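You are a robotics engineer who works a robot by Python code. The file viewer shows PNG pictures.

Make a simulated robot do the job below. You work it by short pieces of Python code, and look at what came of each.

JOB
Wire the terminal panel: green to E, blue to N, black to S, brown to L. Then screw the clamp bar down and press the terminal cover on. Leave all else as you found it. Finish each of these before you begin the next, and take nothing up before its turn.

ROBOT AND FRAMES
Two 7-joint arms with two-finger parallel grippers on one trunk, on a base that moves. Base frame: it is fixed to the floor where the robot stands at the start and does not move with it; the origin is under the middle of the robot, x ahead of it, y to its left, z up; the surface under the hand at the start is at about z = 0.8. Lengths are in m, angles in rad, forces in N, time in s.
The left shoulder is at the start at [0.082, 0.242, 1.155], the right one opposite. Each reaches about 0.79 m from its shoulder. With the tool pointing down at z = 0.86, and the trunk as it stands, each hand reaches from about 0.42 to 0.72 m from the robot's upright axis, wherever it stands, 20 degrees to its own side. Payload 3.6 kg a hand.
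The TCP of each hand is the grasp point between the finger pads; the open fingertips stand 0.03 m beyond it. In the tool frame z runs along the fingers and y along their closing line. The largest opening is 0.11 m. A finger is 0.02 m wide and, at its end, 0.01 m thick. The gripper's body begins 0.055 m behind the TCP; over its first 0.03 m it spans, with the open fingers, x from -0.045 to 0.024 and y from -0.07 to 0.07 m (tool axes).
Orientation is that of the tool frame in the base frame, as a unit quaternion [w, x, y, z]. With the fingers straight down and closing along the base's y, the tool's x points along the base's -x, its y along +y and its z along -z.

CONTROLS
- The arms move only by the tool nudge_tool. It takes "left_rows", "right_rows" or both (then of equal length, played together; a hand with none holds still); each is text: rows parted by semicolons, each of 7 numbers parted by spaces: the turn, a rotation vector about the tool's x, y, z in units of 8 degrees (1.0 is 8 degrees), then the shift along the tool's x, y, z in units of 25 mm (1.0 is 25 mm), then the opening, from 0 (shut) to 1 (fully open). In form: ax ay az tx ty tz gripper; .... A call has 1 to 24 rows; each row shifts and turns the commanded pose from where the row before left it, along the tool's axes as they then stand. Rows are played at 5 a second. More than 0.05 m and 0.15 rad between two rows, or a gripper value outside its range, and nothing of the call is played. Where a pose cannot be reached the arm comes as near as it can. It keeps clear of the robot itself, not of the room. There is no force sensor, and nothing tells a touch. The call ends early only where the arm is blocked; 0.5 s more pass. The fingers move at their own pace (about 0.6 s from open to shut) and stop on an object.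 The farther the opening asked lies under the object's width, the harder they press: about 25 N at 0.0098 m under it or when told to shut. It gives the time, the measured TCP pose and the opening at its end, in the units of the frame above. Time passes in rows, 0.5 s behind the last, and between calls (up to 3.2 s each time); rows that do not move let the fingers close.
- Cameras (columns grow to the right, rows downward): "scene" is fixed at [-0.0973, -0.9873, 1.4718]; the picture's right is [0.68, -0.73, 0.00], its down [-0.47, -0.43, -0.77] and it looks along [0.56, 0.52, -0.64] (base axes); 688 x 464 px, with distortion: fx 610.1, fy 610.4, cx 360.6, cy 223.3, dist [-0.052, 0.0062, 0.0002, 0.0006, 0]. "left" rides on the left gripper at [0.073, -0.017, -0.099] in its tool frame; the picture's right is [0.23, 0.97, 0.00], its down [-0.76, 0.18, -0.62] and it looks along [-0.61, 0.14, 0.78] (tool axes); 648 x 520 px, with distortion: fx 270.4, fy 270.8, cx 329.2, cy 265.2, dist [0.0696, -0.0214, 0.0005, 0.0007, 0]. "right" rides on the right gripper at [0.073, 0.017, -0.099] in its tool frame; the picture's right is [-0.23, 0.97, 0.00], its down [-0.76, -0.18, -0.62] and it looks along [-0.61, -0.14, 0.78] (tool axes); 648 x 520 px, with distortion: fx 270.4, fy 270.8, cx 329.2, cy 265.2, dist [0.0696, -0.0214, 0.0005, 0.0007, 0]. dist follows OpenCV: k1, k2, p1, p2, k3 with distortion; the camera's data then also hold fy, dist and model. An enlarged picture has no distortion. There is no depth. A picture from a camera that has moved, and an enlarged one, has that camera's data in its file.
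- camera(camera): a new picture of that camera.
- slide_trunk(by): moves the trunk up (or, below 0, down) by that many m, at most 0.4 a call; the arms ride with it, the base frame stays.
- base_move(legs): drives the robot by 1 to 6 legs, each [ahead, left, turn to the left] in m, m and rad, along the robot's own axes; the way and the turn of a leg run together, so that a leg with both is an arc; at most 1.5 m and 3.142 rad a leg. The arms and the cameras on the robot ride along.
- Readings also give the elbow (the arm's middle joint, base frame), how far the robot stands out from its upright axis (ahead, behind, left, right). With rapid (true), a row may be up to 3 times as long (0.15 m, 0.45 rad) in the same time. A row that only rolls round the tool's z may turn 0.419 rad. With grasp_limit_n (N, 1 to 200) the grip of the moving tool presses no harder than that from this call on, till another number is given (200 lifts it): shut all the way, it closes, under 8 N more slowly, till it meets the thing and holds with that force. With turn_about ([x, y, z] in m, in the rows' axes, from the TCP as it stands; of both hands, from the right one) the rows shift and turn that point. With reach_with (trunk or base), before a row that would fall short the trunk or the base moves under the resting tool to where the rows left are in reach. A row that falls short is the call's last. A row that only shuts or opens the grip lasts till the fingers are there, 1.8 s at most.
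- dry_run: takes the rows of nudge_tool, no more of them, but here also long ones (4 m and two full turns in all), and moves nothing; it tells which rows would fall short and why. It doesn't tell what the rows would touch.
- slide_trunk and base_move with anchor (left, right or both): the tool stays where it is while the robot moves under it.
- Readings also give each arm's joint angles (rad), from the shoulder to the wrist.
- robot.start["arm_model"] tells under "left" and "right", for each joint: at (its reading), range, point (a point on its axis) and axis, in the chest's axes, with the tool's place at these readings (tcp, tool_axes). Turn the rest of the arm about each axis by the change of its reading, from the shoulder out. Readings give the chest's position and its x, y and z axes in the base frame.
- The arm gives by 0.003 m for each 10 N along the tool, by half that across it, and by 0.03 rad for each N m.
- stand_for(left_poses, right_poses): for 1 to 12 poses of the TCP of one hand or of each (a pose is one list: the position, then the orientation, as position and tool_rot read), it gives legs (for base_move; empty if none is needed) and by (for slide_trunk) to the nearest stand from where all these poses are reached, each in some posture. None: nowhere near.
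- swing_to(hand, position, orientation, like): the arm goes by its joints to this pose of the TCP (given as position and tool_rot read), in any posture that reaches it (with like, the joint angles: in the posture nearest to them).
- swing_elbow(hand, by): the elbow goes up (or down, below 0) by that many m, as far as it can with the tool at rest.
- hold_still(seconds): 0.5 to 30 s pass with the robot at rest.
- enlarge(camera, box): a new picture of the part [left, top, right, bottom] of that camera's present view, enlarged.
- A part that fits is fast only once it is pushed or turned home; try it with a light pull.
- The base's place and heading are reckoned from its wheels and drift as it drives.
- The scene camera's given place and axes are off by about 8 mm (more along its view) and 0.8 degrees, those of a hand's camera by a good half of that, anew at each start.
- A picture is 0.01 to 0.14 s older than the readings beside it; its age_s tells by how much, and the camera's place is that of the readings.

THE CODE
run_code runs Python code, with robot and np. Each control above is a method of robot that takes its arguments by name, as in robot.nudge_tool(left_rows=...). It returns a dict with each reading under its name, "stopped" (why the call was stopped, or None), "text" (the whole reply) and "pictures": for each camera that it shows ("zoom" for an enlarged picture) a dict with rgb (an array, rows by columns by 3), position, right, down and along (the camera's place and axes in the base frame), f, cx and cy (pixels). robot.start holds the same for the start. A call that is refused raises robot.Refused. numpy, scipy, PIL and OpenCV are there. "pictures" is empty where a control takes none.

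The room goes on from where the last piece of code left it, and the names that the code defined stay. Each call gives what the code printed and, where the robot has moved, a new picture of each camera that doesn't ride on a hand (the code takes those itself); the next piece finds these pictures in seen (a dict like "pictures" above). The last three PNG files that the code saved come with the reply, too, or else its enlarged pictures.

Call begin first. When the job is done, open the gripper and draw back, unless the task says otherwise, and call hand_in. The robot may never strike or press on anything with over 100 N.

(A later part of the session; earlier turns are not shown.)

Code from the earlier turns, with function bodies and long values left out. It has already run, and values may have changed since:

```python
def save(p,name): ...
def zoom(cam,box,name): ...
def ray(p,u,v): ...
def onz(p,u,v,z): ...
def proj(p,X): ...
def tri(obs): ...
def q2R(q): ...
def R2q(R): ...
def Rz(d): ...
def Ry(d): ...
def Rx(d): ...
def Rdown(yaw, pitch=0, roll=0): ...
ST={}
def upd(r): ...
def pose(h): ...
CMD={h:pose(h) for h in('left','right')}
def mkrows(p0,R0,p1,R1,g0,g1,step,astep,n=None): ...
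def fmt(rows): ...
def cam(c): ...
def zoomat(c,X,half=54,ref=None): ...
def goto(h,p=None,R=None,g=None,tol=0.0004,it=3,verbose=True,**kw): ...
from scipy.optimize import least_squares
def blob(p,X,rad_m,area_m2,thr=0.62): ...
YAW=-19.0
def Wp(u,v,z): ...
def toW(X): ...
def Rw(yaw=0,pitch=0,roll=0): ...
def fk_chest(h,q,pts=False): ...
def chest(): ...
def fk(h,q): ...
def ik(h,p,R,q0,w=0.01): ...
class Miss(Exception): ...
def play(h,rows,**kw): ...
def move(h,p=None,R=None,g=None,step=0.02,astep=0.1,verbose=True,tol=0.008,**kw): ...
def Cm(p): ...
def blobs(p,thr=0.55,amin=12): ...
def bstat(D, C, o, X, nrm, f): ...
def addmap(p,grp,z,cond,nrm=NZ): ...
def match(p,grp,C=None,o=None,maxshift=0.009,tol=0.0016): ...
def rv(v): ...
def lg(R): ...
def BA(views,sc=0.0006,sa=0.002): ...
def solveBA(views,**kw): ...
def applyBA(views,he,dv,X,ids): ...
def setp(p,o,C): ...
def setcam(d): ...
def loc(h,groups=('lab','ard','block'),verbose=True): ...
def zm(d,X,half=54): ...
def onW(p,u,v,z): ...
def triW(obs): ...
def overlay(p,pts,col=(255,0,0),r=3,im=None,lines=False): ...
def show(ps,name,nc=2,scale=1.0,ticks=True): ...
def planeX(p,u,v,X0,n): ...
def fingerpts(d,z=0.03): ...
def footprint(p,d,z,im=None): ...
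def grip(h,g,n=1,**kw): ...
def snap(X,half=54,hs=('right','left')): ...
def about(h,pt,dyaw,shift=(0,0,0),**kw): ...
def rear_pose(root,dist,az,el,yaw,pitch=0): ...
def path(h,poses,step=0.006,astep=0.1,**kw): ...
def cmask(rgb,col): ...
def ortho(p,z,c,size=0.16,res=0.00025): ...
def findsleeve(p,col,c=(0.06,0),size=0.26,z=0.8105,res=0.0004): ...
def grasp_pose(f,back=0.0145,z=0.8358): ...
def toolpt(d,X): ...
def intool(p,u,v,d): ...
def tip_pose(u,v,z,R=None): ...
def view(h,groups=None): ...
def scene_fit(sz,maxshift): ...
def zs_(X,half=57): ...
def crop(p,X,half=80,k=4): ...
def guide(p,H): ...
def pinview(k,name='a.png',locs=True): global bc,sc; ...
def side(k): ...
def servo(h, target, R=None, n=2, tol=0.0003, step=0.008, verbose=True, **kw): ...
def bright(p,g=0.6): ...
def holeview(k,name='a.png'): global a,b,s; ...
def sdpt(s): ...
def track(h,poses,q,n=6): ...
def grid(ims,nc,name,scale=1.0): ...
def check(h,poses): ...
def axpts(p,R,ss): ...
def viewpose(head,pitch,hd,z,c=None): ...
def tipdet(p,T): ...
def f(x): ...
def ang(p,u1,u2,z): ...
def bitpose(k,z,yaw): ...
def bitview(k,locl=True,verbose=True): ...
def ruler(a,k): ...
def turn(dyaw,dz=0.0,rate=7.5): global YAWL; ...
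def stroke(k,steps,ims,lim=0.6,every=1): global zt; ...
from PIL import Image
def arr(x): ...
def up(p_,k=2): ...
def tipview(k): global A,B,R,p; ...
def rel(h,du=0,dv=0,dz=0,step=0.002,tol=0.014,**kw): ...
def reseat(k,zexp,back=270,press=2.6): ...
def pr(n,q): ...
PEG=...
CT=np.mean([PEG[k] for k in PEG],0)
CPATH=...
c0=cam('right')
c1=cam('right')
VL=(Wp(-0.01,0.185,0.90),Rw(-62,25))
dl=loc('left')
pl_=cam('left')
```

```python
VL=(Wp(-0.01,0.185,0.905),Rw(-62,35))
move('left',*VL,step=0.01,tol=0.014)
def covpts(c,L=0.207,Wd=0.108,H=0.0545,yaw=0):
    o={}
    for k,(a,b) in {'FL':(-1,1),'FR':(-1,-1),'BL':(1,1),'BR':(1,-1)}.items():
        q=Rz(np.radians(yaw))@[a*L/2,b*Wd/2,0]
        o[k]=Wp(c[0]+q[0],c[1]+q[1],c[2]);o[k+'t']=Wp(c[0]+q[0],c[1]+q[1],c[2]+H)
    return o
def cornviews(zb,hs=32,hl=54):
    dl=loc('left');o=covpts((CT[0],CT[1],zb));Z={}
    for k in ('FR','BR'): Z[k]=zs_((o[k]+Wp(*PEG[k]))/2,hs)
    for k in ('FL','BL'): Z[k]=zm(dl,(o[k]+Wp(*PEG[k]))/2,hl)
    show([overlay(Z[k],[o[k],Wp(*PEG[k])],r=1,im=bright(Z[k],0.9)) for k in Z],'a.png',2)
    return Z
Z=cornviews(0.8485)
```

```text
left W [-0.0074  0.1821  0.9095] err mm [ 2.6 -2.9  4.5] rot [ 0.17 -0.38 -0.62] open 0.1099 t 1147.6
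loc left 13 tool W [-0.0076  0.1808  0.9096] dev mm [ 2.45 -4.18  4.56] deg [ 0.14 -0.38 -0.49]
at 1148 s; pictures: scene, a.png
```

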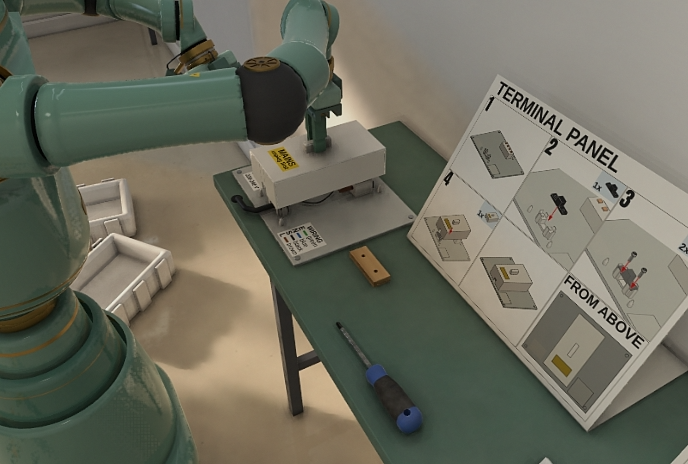

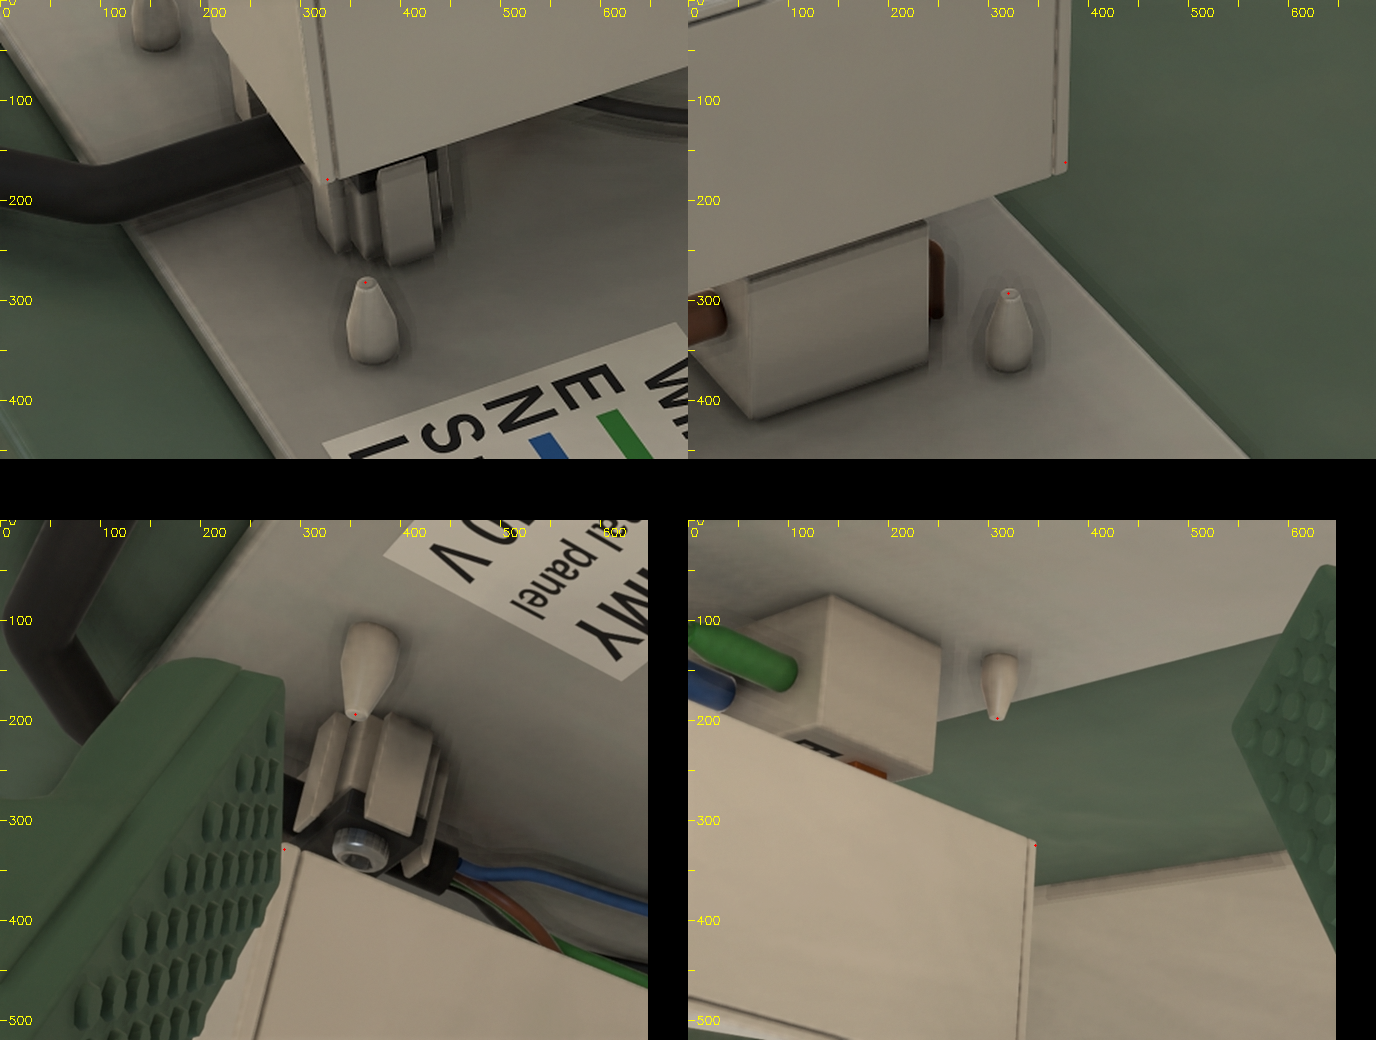

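```python
o=covpts((CT[0],CT[1],0.8485))
ZT={k:zs_(o[k],32) for k in ('FRt','BRt','FLt','FL')}
show([overlay(ZT[k],[o[k]],r=1,im=bright(ZT[k],0.9)) for k in ZT],'a.png',2)
def fitcov(obs,zb):
    def model(x):
        Rm=Rz(YAW)@rv(x[3:6]);c=Wp(CT[0]+x[0],CT[1]+x[1],zb+x[2]);o={}
        for k,(a,b) in {'FL':(-1,1),'FR':(-1,-1),'BL':(1,1),'BR':(1,-1)}.items():
            o[k]=c+Rm@[a*x[6]/2,b*x[7]/2,0];o[k+'t']=c+Rm@[a*x[6]/2,b*x[7]/2,x[8]]
        return o
    def f(x):
        o=model(x);r=[]
        for k,z,u,v in obs: r+=list((np.ravel(proj(z,o[k]))[:2]-[u,v])/2.0)
        return np.r_[r,(x[6]-0.2075)/0.001,(x[7]-0.108)/0.001,(x[8]-0.0545)/0.001,x[3:5]/0.01]
    s=least_squares(f,np.r_[np.zeros(6),0.207,0.108,0.0545],x_scale=0.001);x=s.x
    print('off mm',(x[:3]*1000).round(2),'deg',np.degrees(x[3:6]).round(2),'dims',(x[6:]*1000).round(1),'res',s.fun.round(1))
    return x
obs=[('FR',Z['FR'],322,183),('BR',Z['BR'],380,172),('FL',Z['FL'],283,322),('BL',Z['BL'],347,321)]
x=fitcov(obs,0.8485)
```

```text
off mm [-0.18 -0.27 -1.  ] deg [-0.01  0.15 -0.31] dims [207.9 108.2  54.5] res [-0.2  0.3 -0.1 -0.3  0.2  0.3 -0.2 -0.3  0.4  0.2  0.  -0.   0.3]
at 1148 s; pictures: a.png
```

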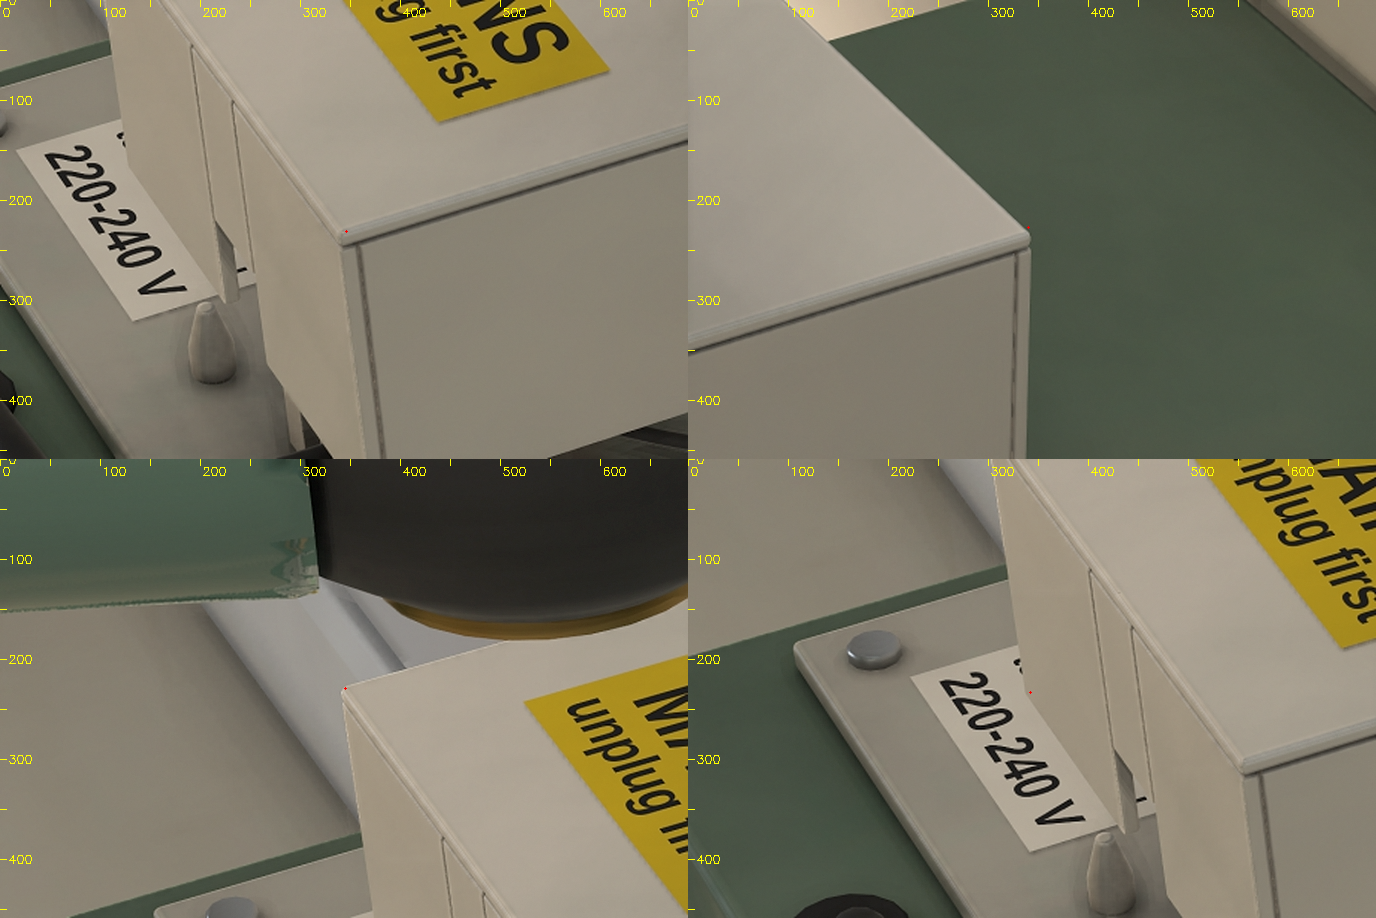

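```python
p,R=CMD['right']
move('right',p+Rz(YAW)@np.array([0.0002,0.0003,-0.0245]),Rz(YAW)@rv(np.radians([0,-0.12,0.13]))@Rz(-YAW)@R,step=0.003)
Z=cornviews(0.823)
```

```text
right W [ 0.0777 -0.0012  0.9117] err mm [-2.3  1.7  1.2] rot [-0.09 -0.01 -0.24] open 0.0135 t 1149.8
loc left 13 tool W [-0.0077  0.1809  0.9093] dev mm [ 2.3  -4.06  4.29] deg [ 0.13 -0.32 -0.48]
at 1150 s; pictures: scene, a.png
```

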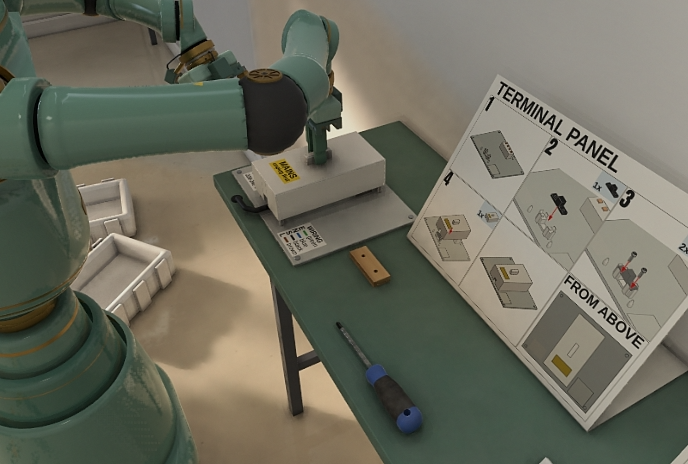

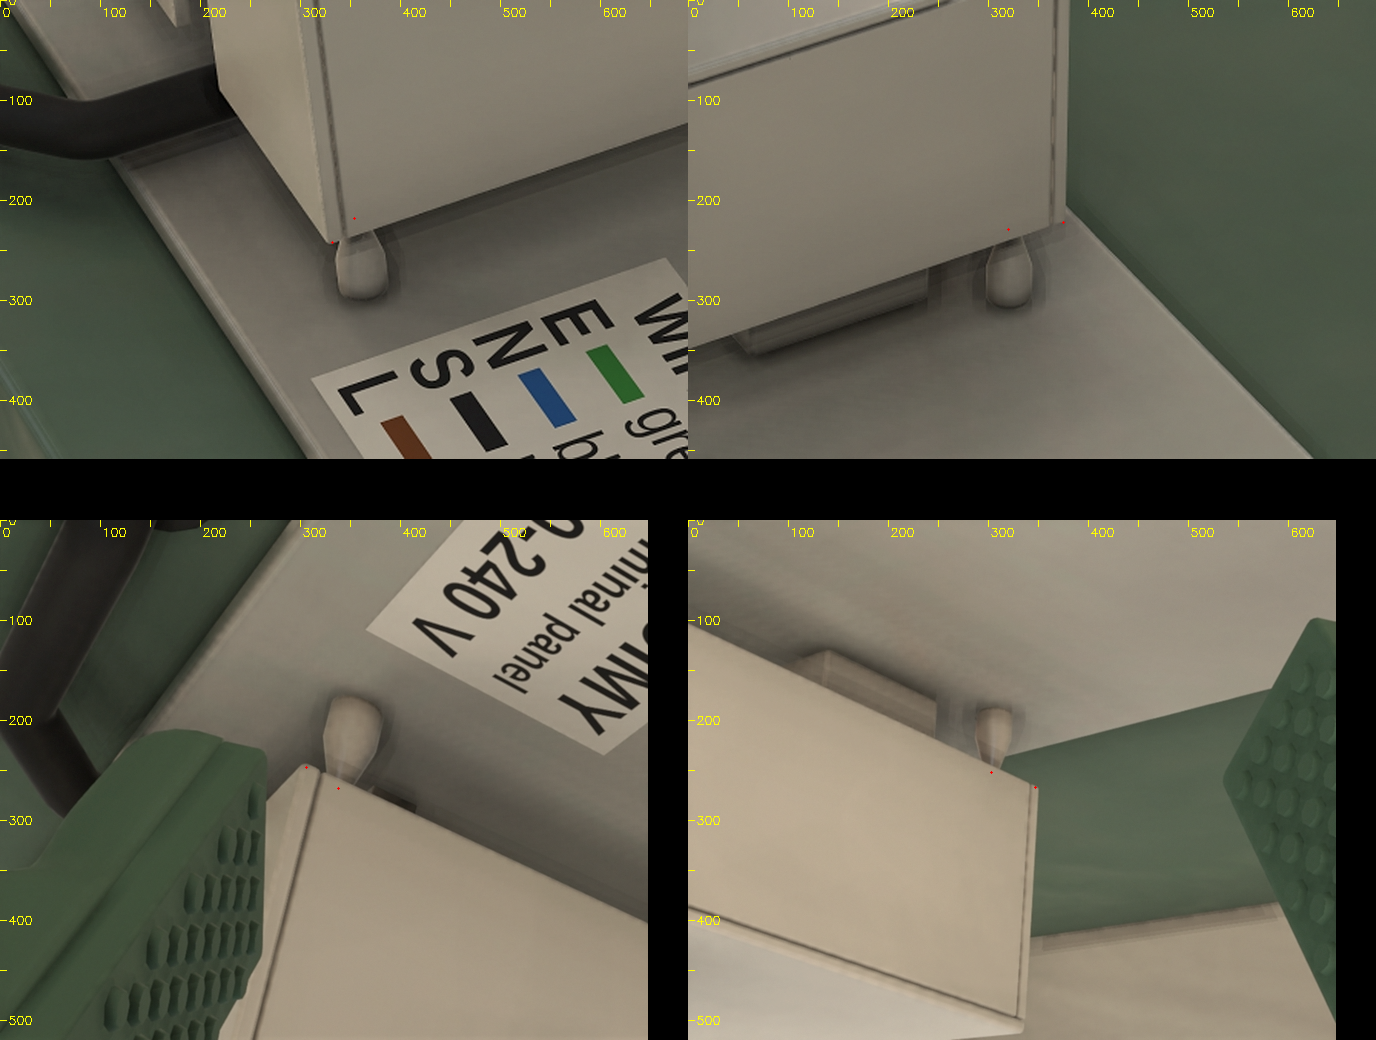

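```python
def cornviews2(zb,hs=28,hl=54):
    dl=loc('left',verbose=False);o=covpts((CT[0],CT[1],zb),0.2079,0.1082,yaw=-0.15);o0=covpts((CT[0],CT[1],0.8064),0.2079,0.1082,yaw=-0.15);Z={}
    for k in ('FR','BR'): Z[k]=zs_(o0[k]+[0,0,0.004],hs)
    for k in ('FL','BL'): Z[k]=zm(dl,o0[k]+[0,0,0.004],hl)
    show([overlay(Z[k],[o[k],o0[k]],r=1,im=bright(Z[k],0.9)) for k in Z],'a.png',2)
    return Z
move('right',CMD['right'][0]+[0,0,-0.0145],step=0.0015)
dr=loc('right')
Z=cornviews2(0.8085)
```

```text
right W [ 0.0775 -0.0012  0.8964] err mm [-2.5  1.6  0.4] rot [-0.23  0.08 -0.24] open 0.0135 t 1152.1
loc right 10 tool W [ 0.0785 -0.0012  0.8963] dev mm [-1.57  1.64  0.3 ] deg [-0.06  0.07 -0.38]
at 1152 s; pictures: scene, a.png
```

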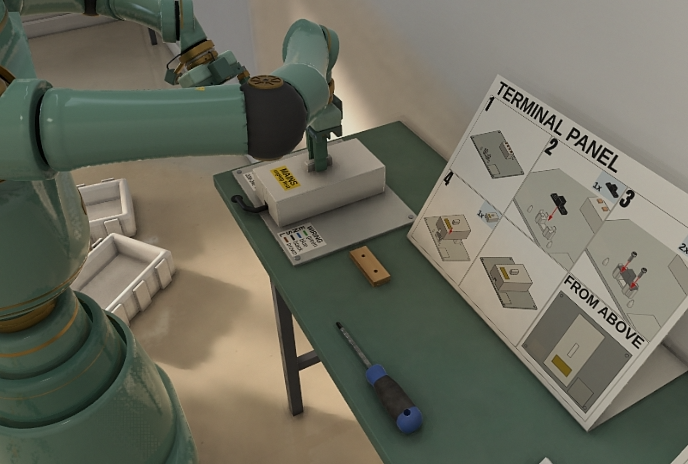

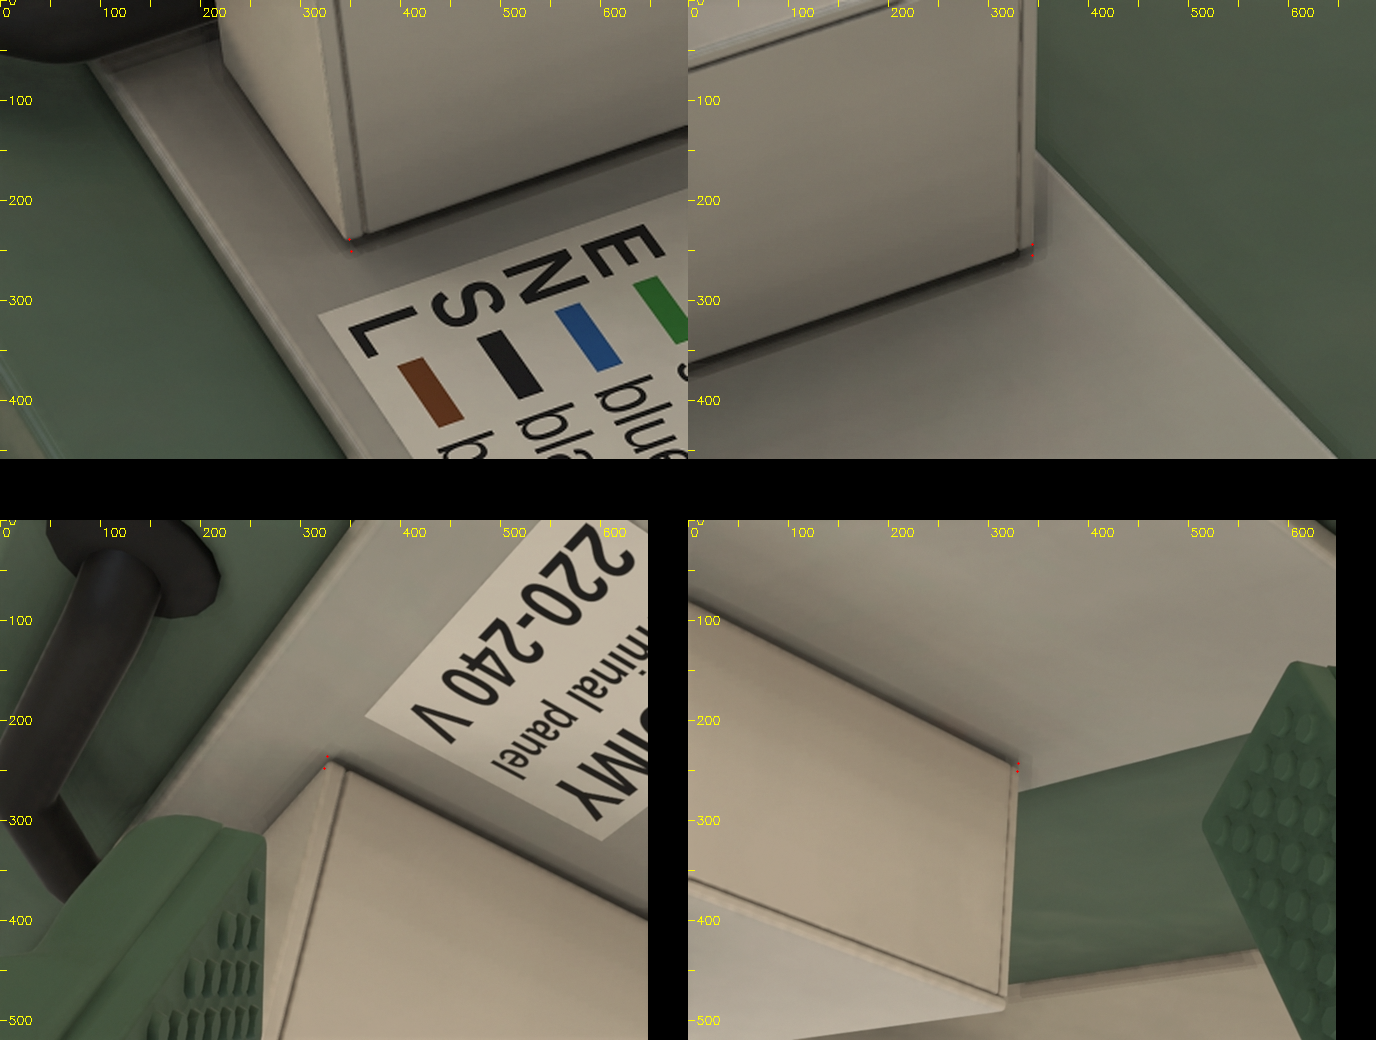

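```python
z00=CMD['right'][0].copy()
for dz in (3,6,10.5):
    move('right',z00+[0,0,-dz/1000],step=0.0012,tol=0.016)
    dr=loc('right')
Z=cornviews2(0.8064)
```

```text
right W [ 0.0786 -0.0018  0.8948] err mm [-1.5  1.   1.8] rot [ 0.    0.12 -0.24] open 0.0135 t 1152.9
loc right 10 tool W [ 0.0786 -0.0018  0.8945] dev mm [-1.47  1.    1.55] deg [-0.04  0.14 -0.35]
right W [ 0.0785 -0.0017  0.8948] err mm [-1.5  1.1  4.8] rot [ 0.02  0.01 -0.24] open 0.0136 t 1153.6
loc right 10 tool W [ 0.0783 -0.0018  0.895 ] dev mm [-1.75  1.03  5.01] deg [ 0.01 -0.03 -0.31]
right W [ 0.0785 -0.0017  0.8948] err mm [-1.5  1.1  9.3] rot [-0.09 -0.01 -0.24] open 0.0136 t 1154.6
loc right 10 tool W [ 0.0784 -0.0017  0.8948] dev mm [-1.67  1.08  9.33] deg [-0.05 -0.05 -0.32]
at 1155 s; pictures: scene, a.png
```

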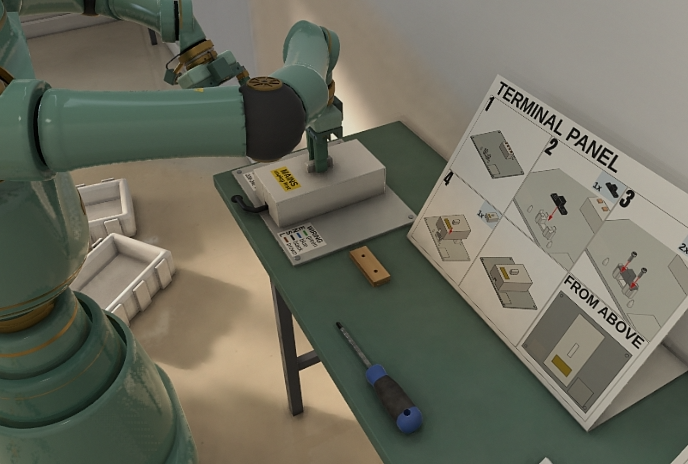

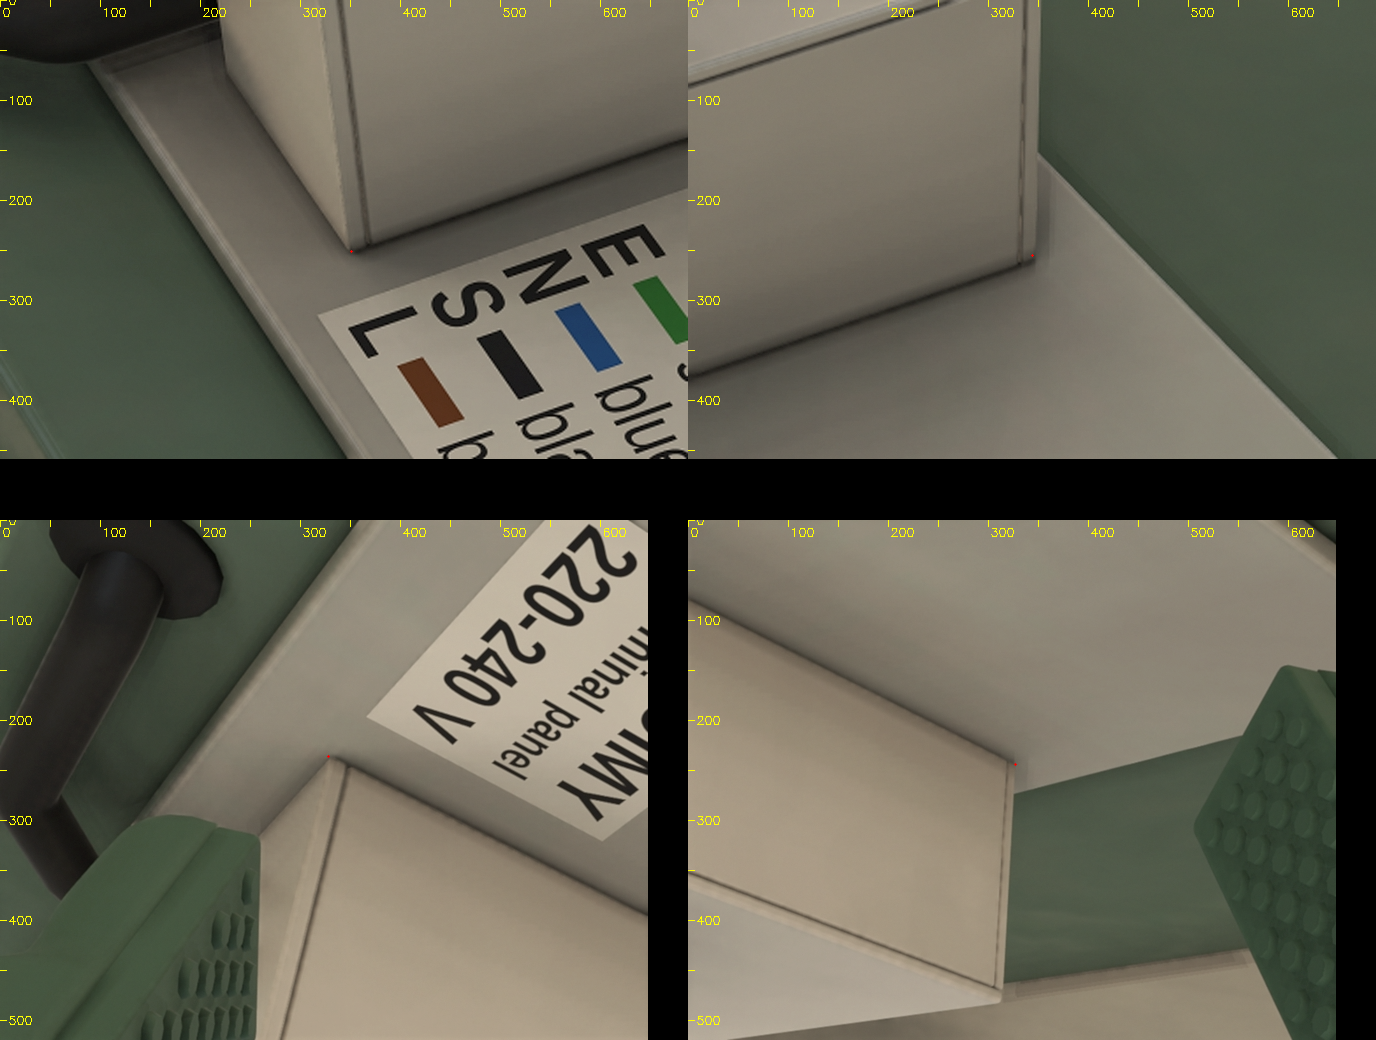

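```python
for zc_ in (0.8942,0.8955,0.8968):
    p=CMD['right'][0].copy();p[2]=zc_
    move('right',p,step=0.0015,tol=0.016)
    dr=loc('right')
Z=cornviews2(0.8064)
```

```text
right W [ 0.0785 -0.0017  0.8948] err mm [-1.5  1.1  0.6] rot [-0.09 -0.01 -0.24] open 0.0135 t 1156.0
loc right 10 tool W [ 0.0785 -0.0019  0.8947] dev mm [-1.5   0.92  0.49] deg [-0.02  0.01 -0.34]
right W [ 0.0785 -0.0017  0.8948] err mm [-1.5  1.1 -0.7] rot [-0.09 -0.01 -0.24] open 0.0135 t 1156.3
loc right 10 tool W [ 0.0785 -0.0019  0.895 ] dev mm [-1.56  0.89 -0.51] deg [ 0.05 -0.02 -0.34]
right W [ 0.0785 -0.0017  0.8948] err mm [-1.5  1.1 -2. ] rot [-0.09 -0.01 -0.24] open 0.0135 t 1156.8
loc right 10 tool W [ 0.0784 -0.0019  0.8952] dev mm [-1.66  0.89 -1.62] deg [ 0.08 -0.06 -0.32]
at 1157 s; pictures: scene, a.png
```

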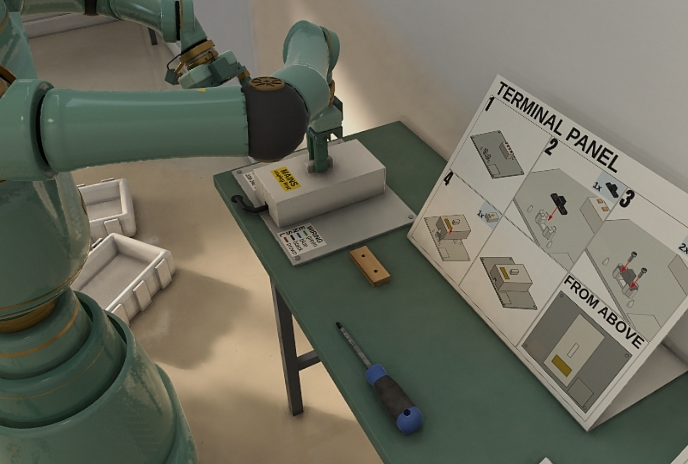

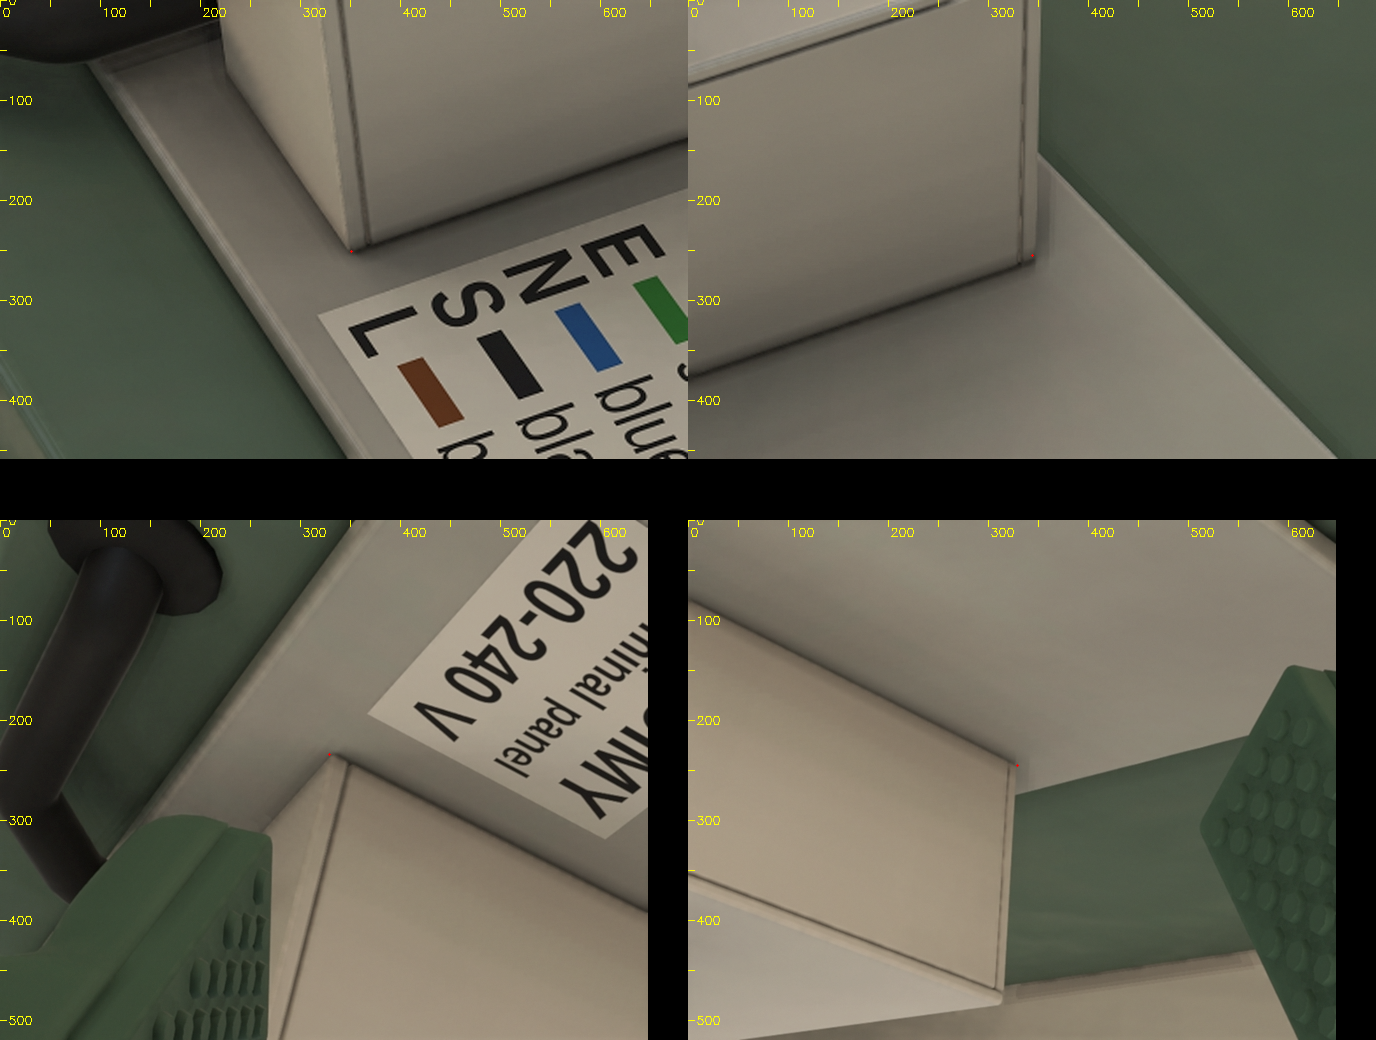

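```python
for zc_ in (0.8980,0.8850,0.8942):
    p=CMD['right'][0].copy();p[2]=zc_
    move('right',p,step=0.0015,tol=0.016)
    dr=loc('right')
grip('right',0.4,3)
move('right',CMD['right'][0]+[0,0,0.07],step=0.008)
Z=cornviews2(0.8064)
```

```text
right W [ 0.0784 -0.0025  0.9009] err mm [-1.6  0.3  2.9] rot [ 0.04 -0.11 -0.24] open 0.0135 t 1157.3
loc right 10 tool W [ 0.0784 -0.0016  0.8995] dev mm [-1.64  1.22  1.45] deg [-0.02  0.02 -0.33]
right W [ 0.0773 -0.0003  0.8942] err mm [-2.7  2.5  9.2] rot [ 0.04 -0.11 -0.24] open 0.0135 t 1159.3
loc right 10 tool W [ 0.0778 -0.0013  0.8948] dev mm [-2.25  1.49  9.77] deg [-0.04 -0.14 -0.29]
right W [ 0.0774 -0.0002  0.8942] err mm [-2.6  2.6  0. ] rot [-0.09 -0.01 -0.24] open 0.0135 t 1160.8
loc right 10 tool W [ 0.0781 -0.0014  0.8946] dev mm [-1.96  1.38  0.45] deg [ 0.01 -0.   -0.36]
open 0.0443
right W [ 0.0772 -0.0027  0.9646] err mm [-2.8  0.1  0.4] rot [-0.09 -0.01 -0.24] open 0.0443 t 1164.0
at 1164 s; pictures: scene, a.png
```

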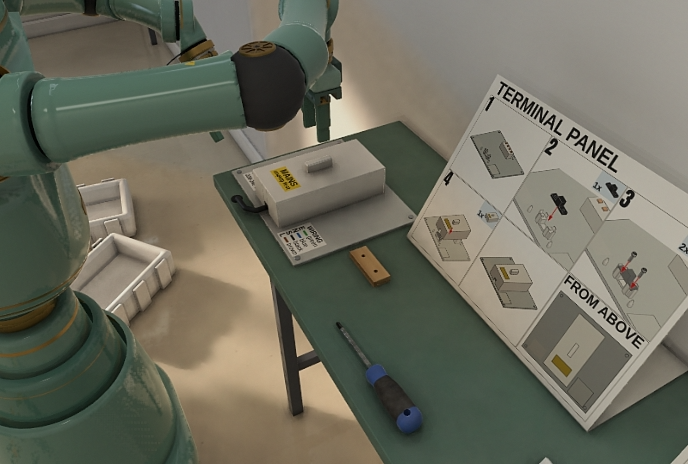

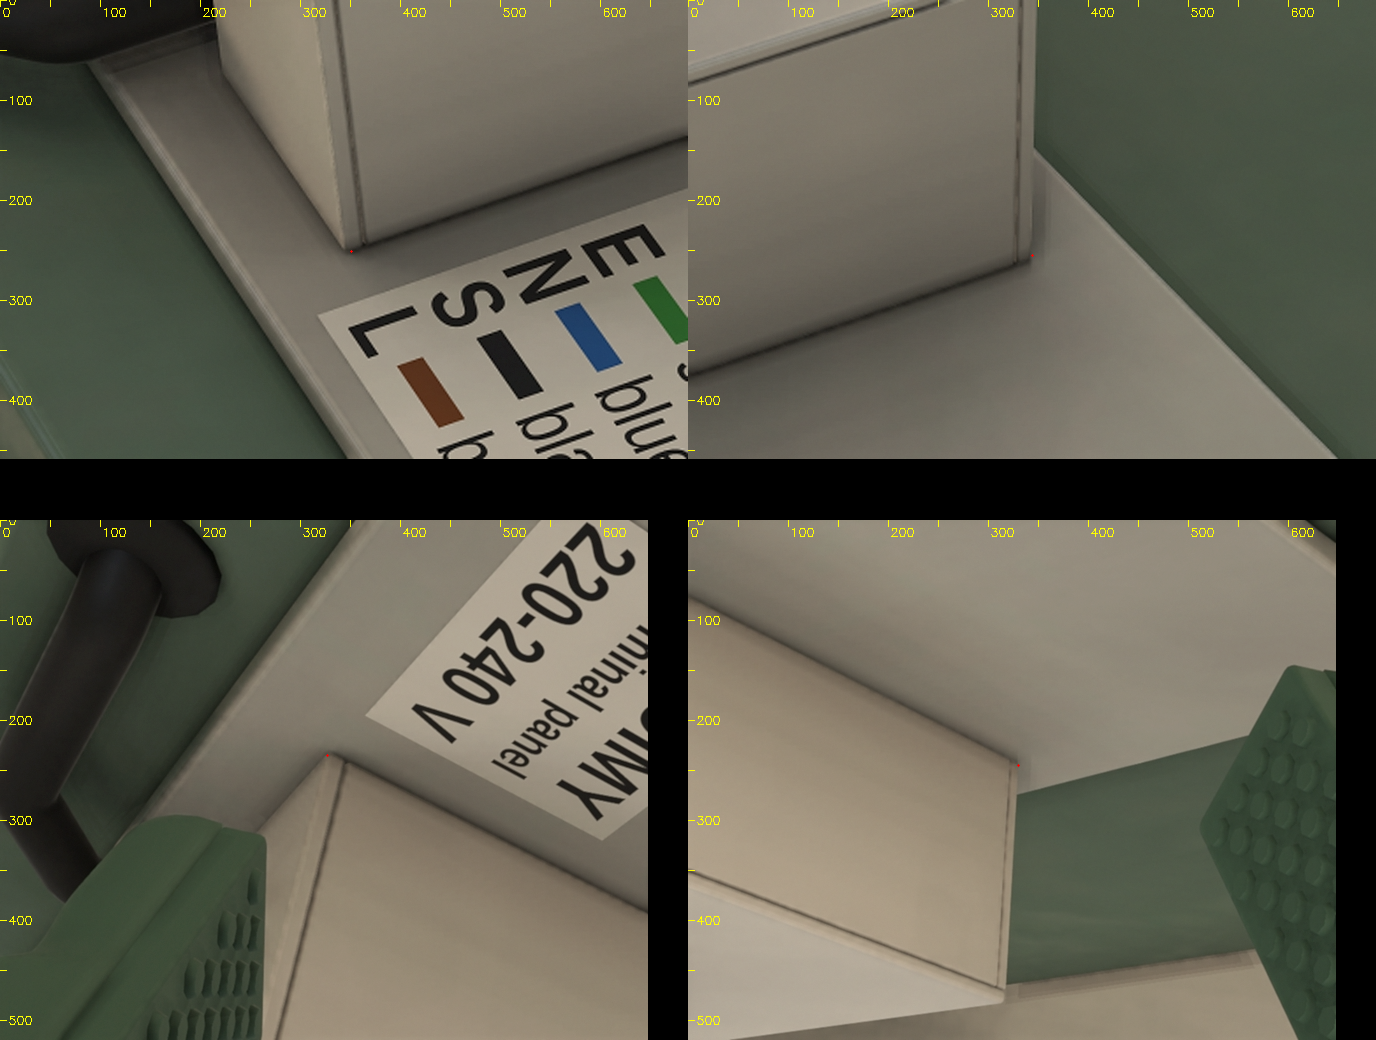

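```python
p=CMD['right'][0].copy();p[2]=0.8942
move('right',p,step=0.006)
dr=loc('right')
grip('right',0.2,2);grip('right',0.0,2)
dr=loc('right');zA=dr['tool'][0][2]
o0=covpts((CT[0],CT[1],0.8064),0.2079,0.1082,yaw=-0.15)
ims=[zs_(o0['FR']+[0,0,0.004],20),zs_(o0['BR']+[0,0,0.004],20)]
p[2]=0.8942+(zA-0.8947)+0.0015
move('right',p,step=0.0007,tol=0.016)
dr=loc('right');print('rise mm',(dr['tool'][0][2]-zA)*1000)
ims+=[zs_(o0['FR']+[0,0,0.004],20),zs_(o0['BR']+[0,0,0.004],20)]
show([bright(z,0.9) for z in ims],'a.png',2)
```

```text
right W [ 0.0777 -0.0008  0.896 ] err mm [-2.4  2.1  1.8] rot [-0.09 -0.01 -0.24] open 0.0443 t 1166.9
loc right 10 tool W [ 0.0785 -0.0015  0.8958] dev mm [-1.55  1.29  1.59] deg [-0.08  0.07 -0.37]
open 0.0225
open 0.0133
loc right 10 tool W [ 0.0792 -0.0019  0.8963] dev mm [-0.81  0.95  2.06] deg [-0.1   0.05 -0.36]
right W [ 0.0801 -0.0032  0.8964] err mm [ 0.1 -0.4 -0.9] rot [-0.09 -0.01 -0.24] open 0.0133 t 1169.6
loc right 10 tool W [ 0.079  -0.0019  0.8968] dev mm [-1.06  0.88 -0.5 ] deg [ 0.02 -0.05 -0.32]
rise mm 0.5041344000592529
at 1170 s; pictures: scene, a.png
```

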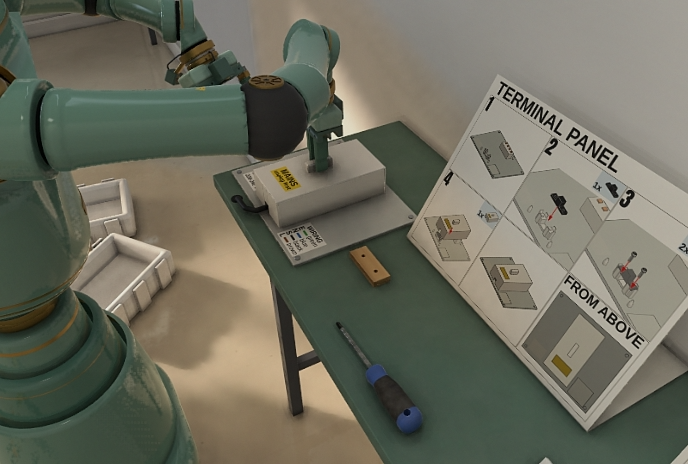

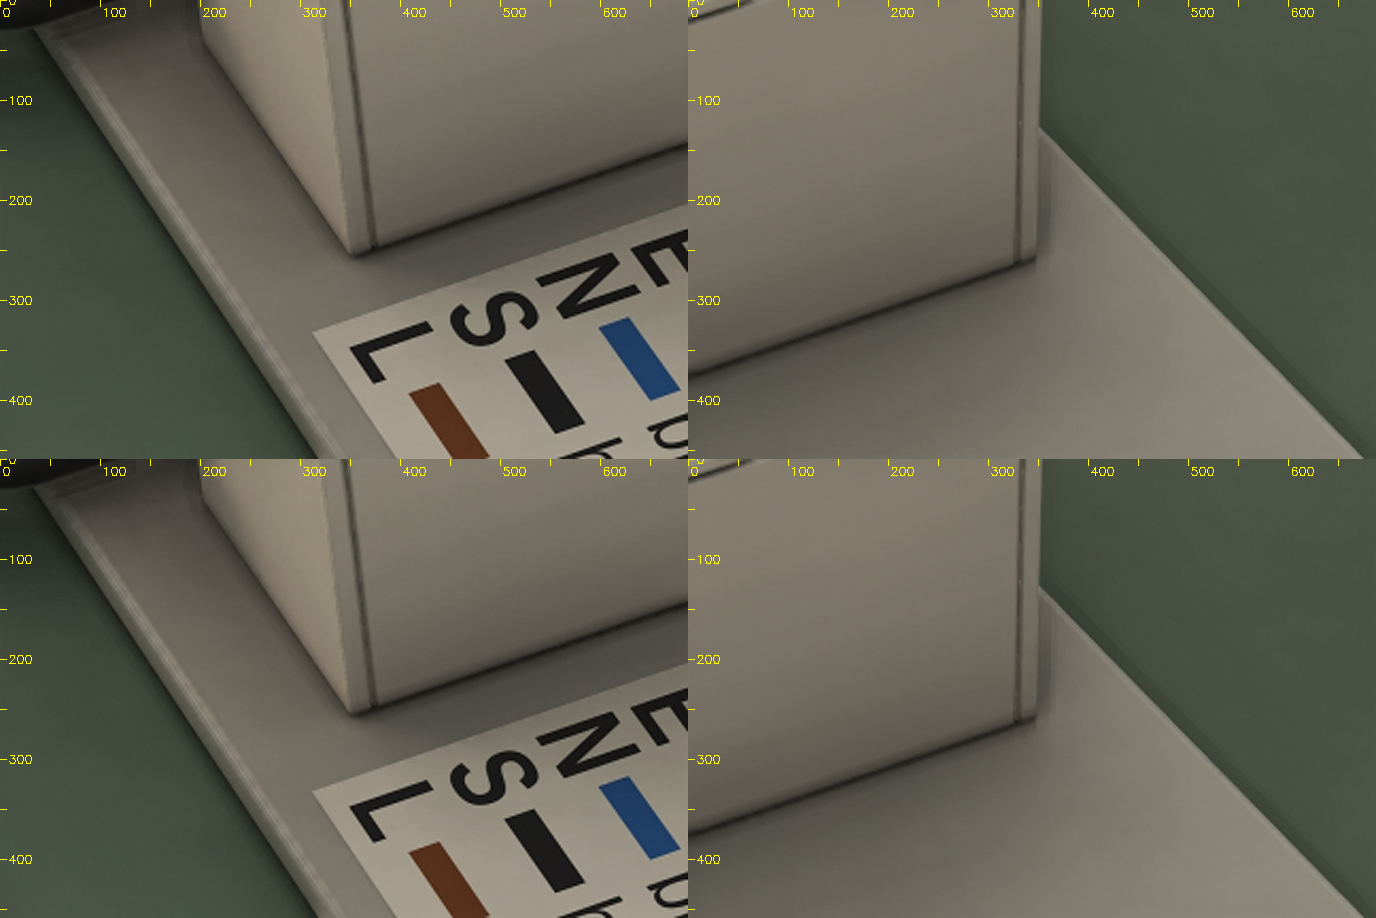

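```python
for zc_ in (0.8890,0.8942):
    p=CMD['right'][0].copy();p[2]=zc_
    move('right',p,step=0.0015,tol=0.016)
grip('right',0.45,3)
move('right',CMD['right'][0]+[0,0,0.09],step=0.008)
move('left',Wp(-0.05,0.26,1.02),Rw(-50,15),step=0.015,tol=0.014)
move('right',Wp(-0.04,-0.06,1.05),Rw(0),g=1.0,step=0.015)
dr=loc('right');c=cam('right')
show([bright(c,0.9),bright(zm(dr,Wp(0.05,0,0.83),150),0.9),bright(zs_(Wp(0.06,-0.01,0.83),100),0.9),bright(cam('left'),0.9)],'a.png',2)
```

```text
right W [ 0.08   -0.0032  0.8964] err mm [-0.  -0.4  7.4] rot [-0.09 -0.01 -0.24] open 0.0133 t 1171.2
right W [ 0.08   -0.0032  0.8964] err mm [-0.  -0.4  2.2] rot [-0.09 -0.01 -0.24] open 0.0133 t 1172.2
open 0.0495
right W [ 0.078  -0.0019  0.9854] err mm [-2.1  0.9  1.2] rot [-0.09 -0.01 -0.24] open 0.0495 t 1176.0
left W [-0.0484  0.2572  1.0244] err mm [ 1.6 -2.8  4.4] rot [-0.31  0.   -0.49] open 0.1099 t 1178.5
right W [-0.0411 -0.0586  1.0492] err mm [-1.1  1.4 -0.8] rot [-0.17 -0.38 -0.11] open 0.1096 t 1180.9
loc right 32 tool W [-0.0403 -0.0585  1.0493] dev mm [-0.32  1.53 -0.73] deg [-0.03 -0.17 -0.13]
at 1181 s; pictures: scene, a.png
```

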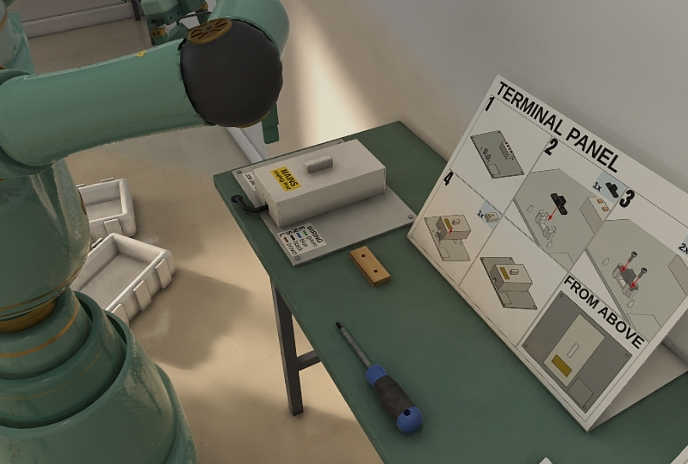

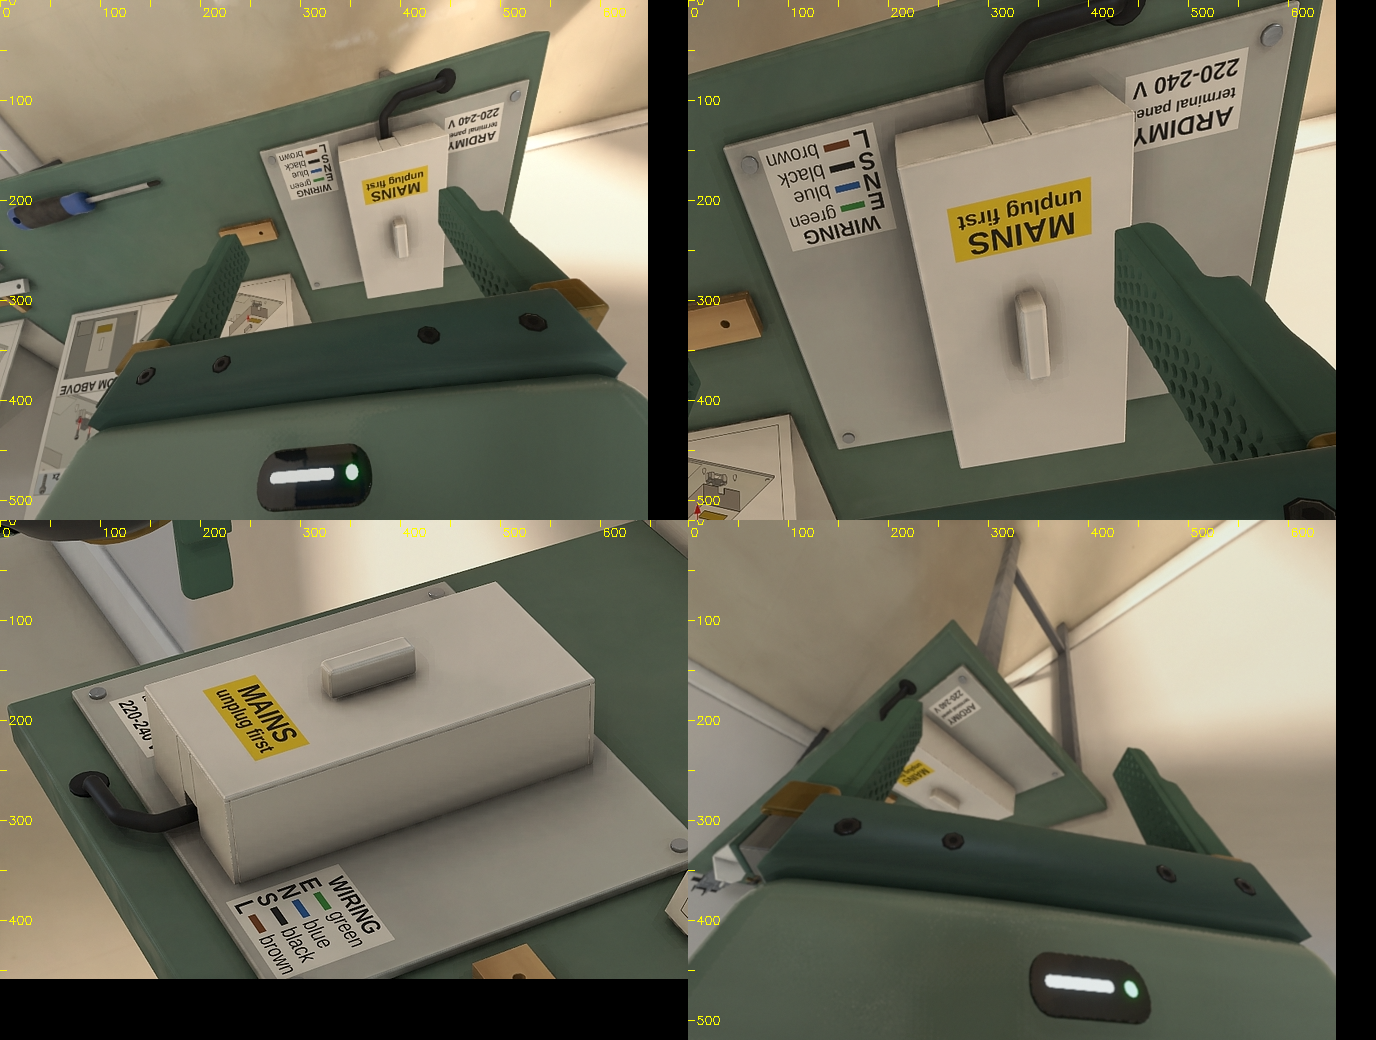

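```python
move('right',Wp(-0.07,-0.16,1.08),Rw(-10),step=0.015)
robot.hold_still(seconds=3)
s0=robot.start['pictures']['scene']['rgb'];s1=cam('scene')['rgb']
Image.fromarray(np.hstack([np.asarray(s0),np.asarray(s1)]).astype(np.uint8)).save('a.png')
print(ST['left_opening'],ST['right_opening'])
```

```text
right W [-0.0737 -0.1613  1.0809] err mm [-3.7 -1.3  0.9] rot [ 0.13 -0.22 -0.32] open 0.1096 t 1182.8
0.1099 0.1096
at 1186 s; pictures: scene, a.png
```

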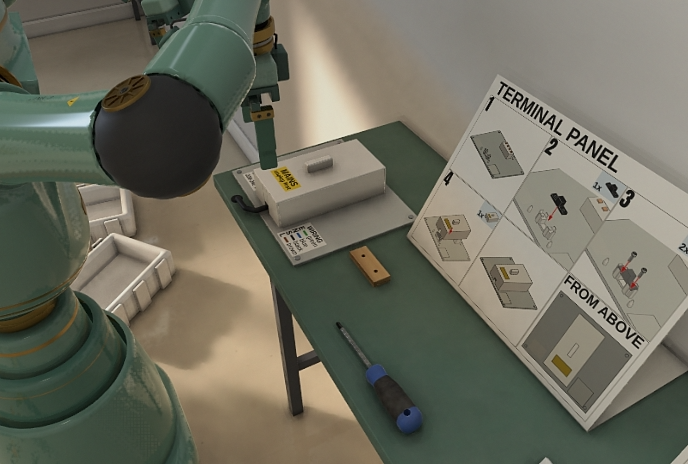

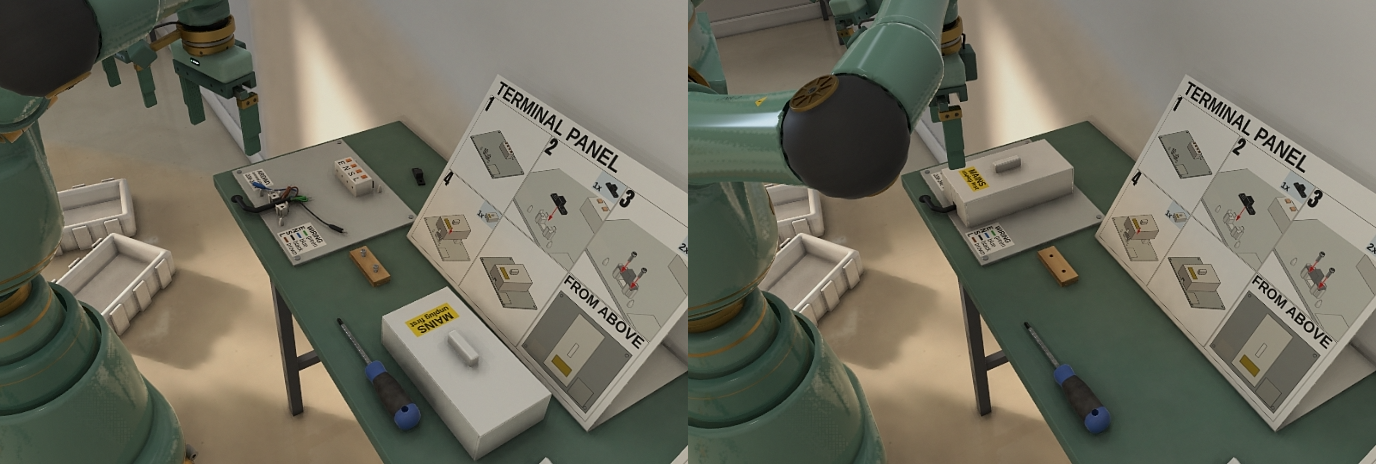

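Request:
hand_in()

```text
Handed in.
```

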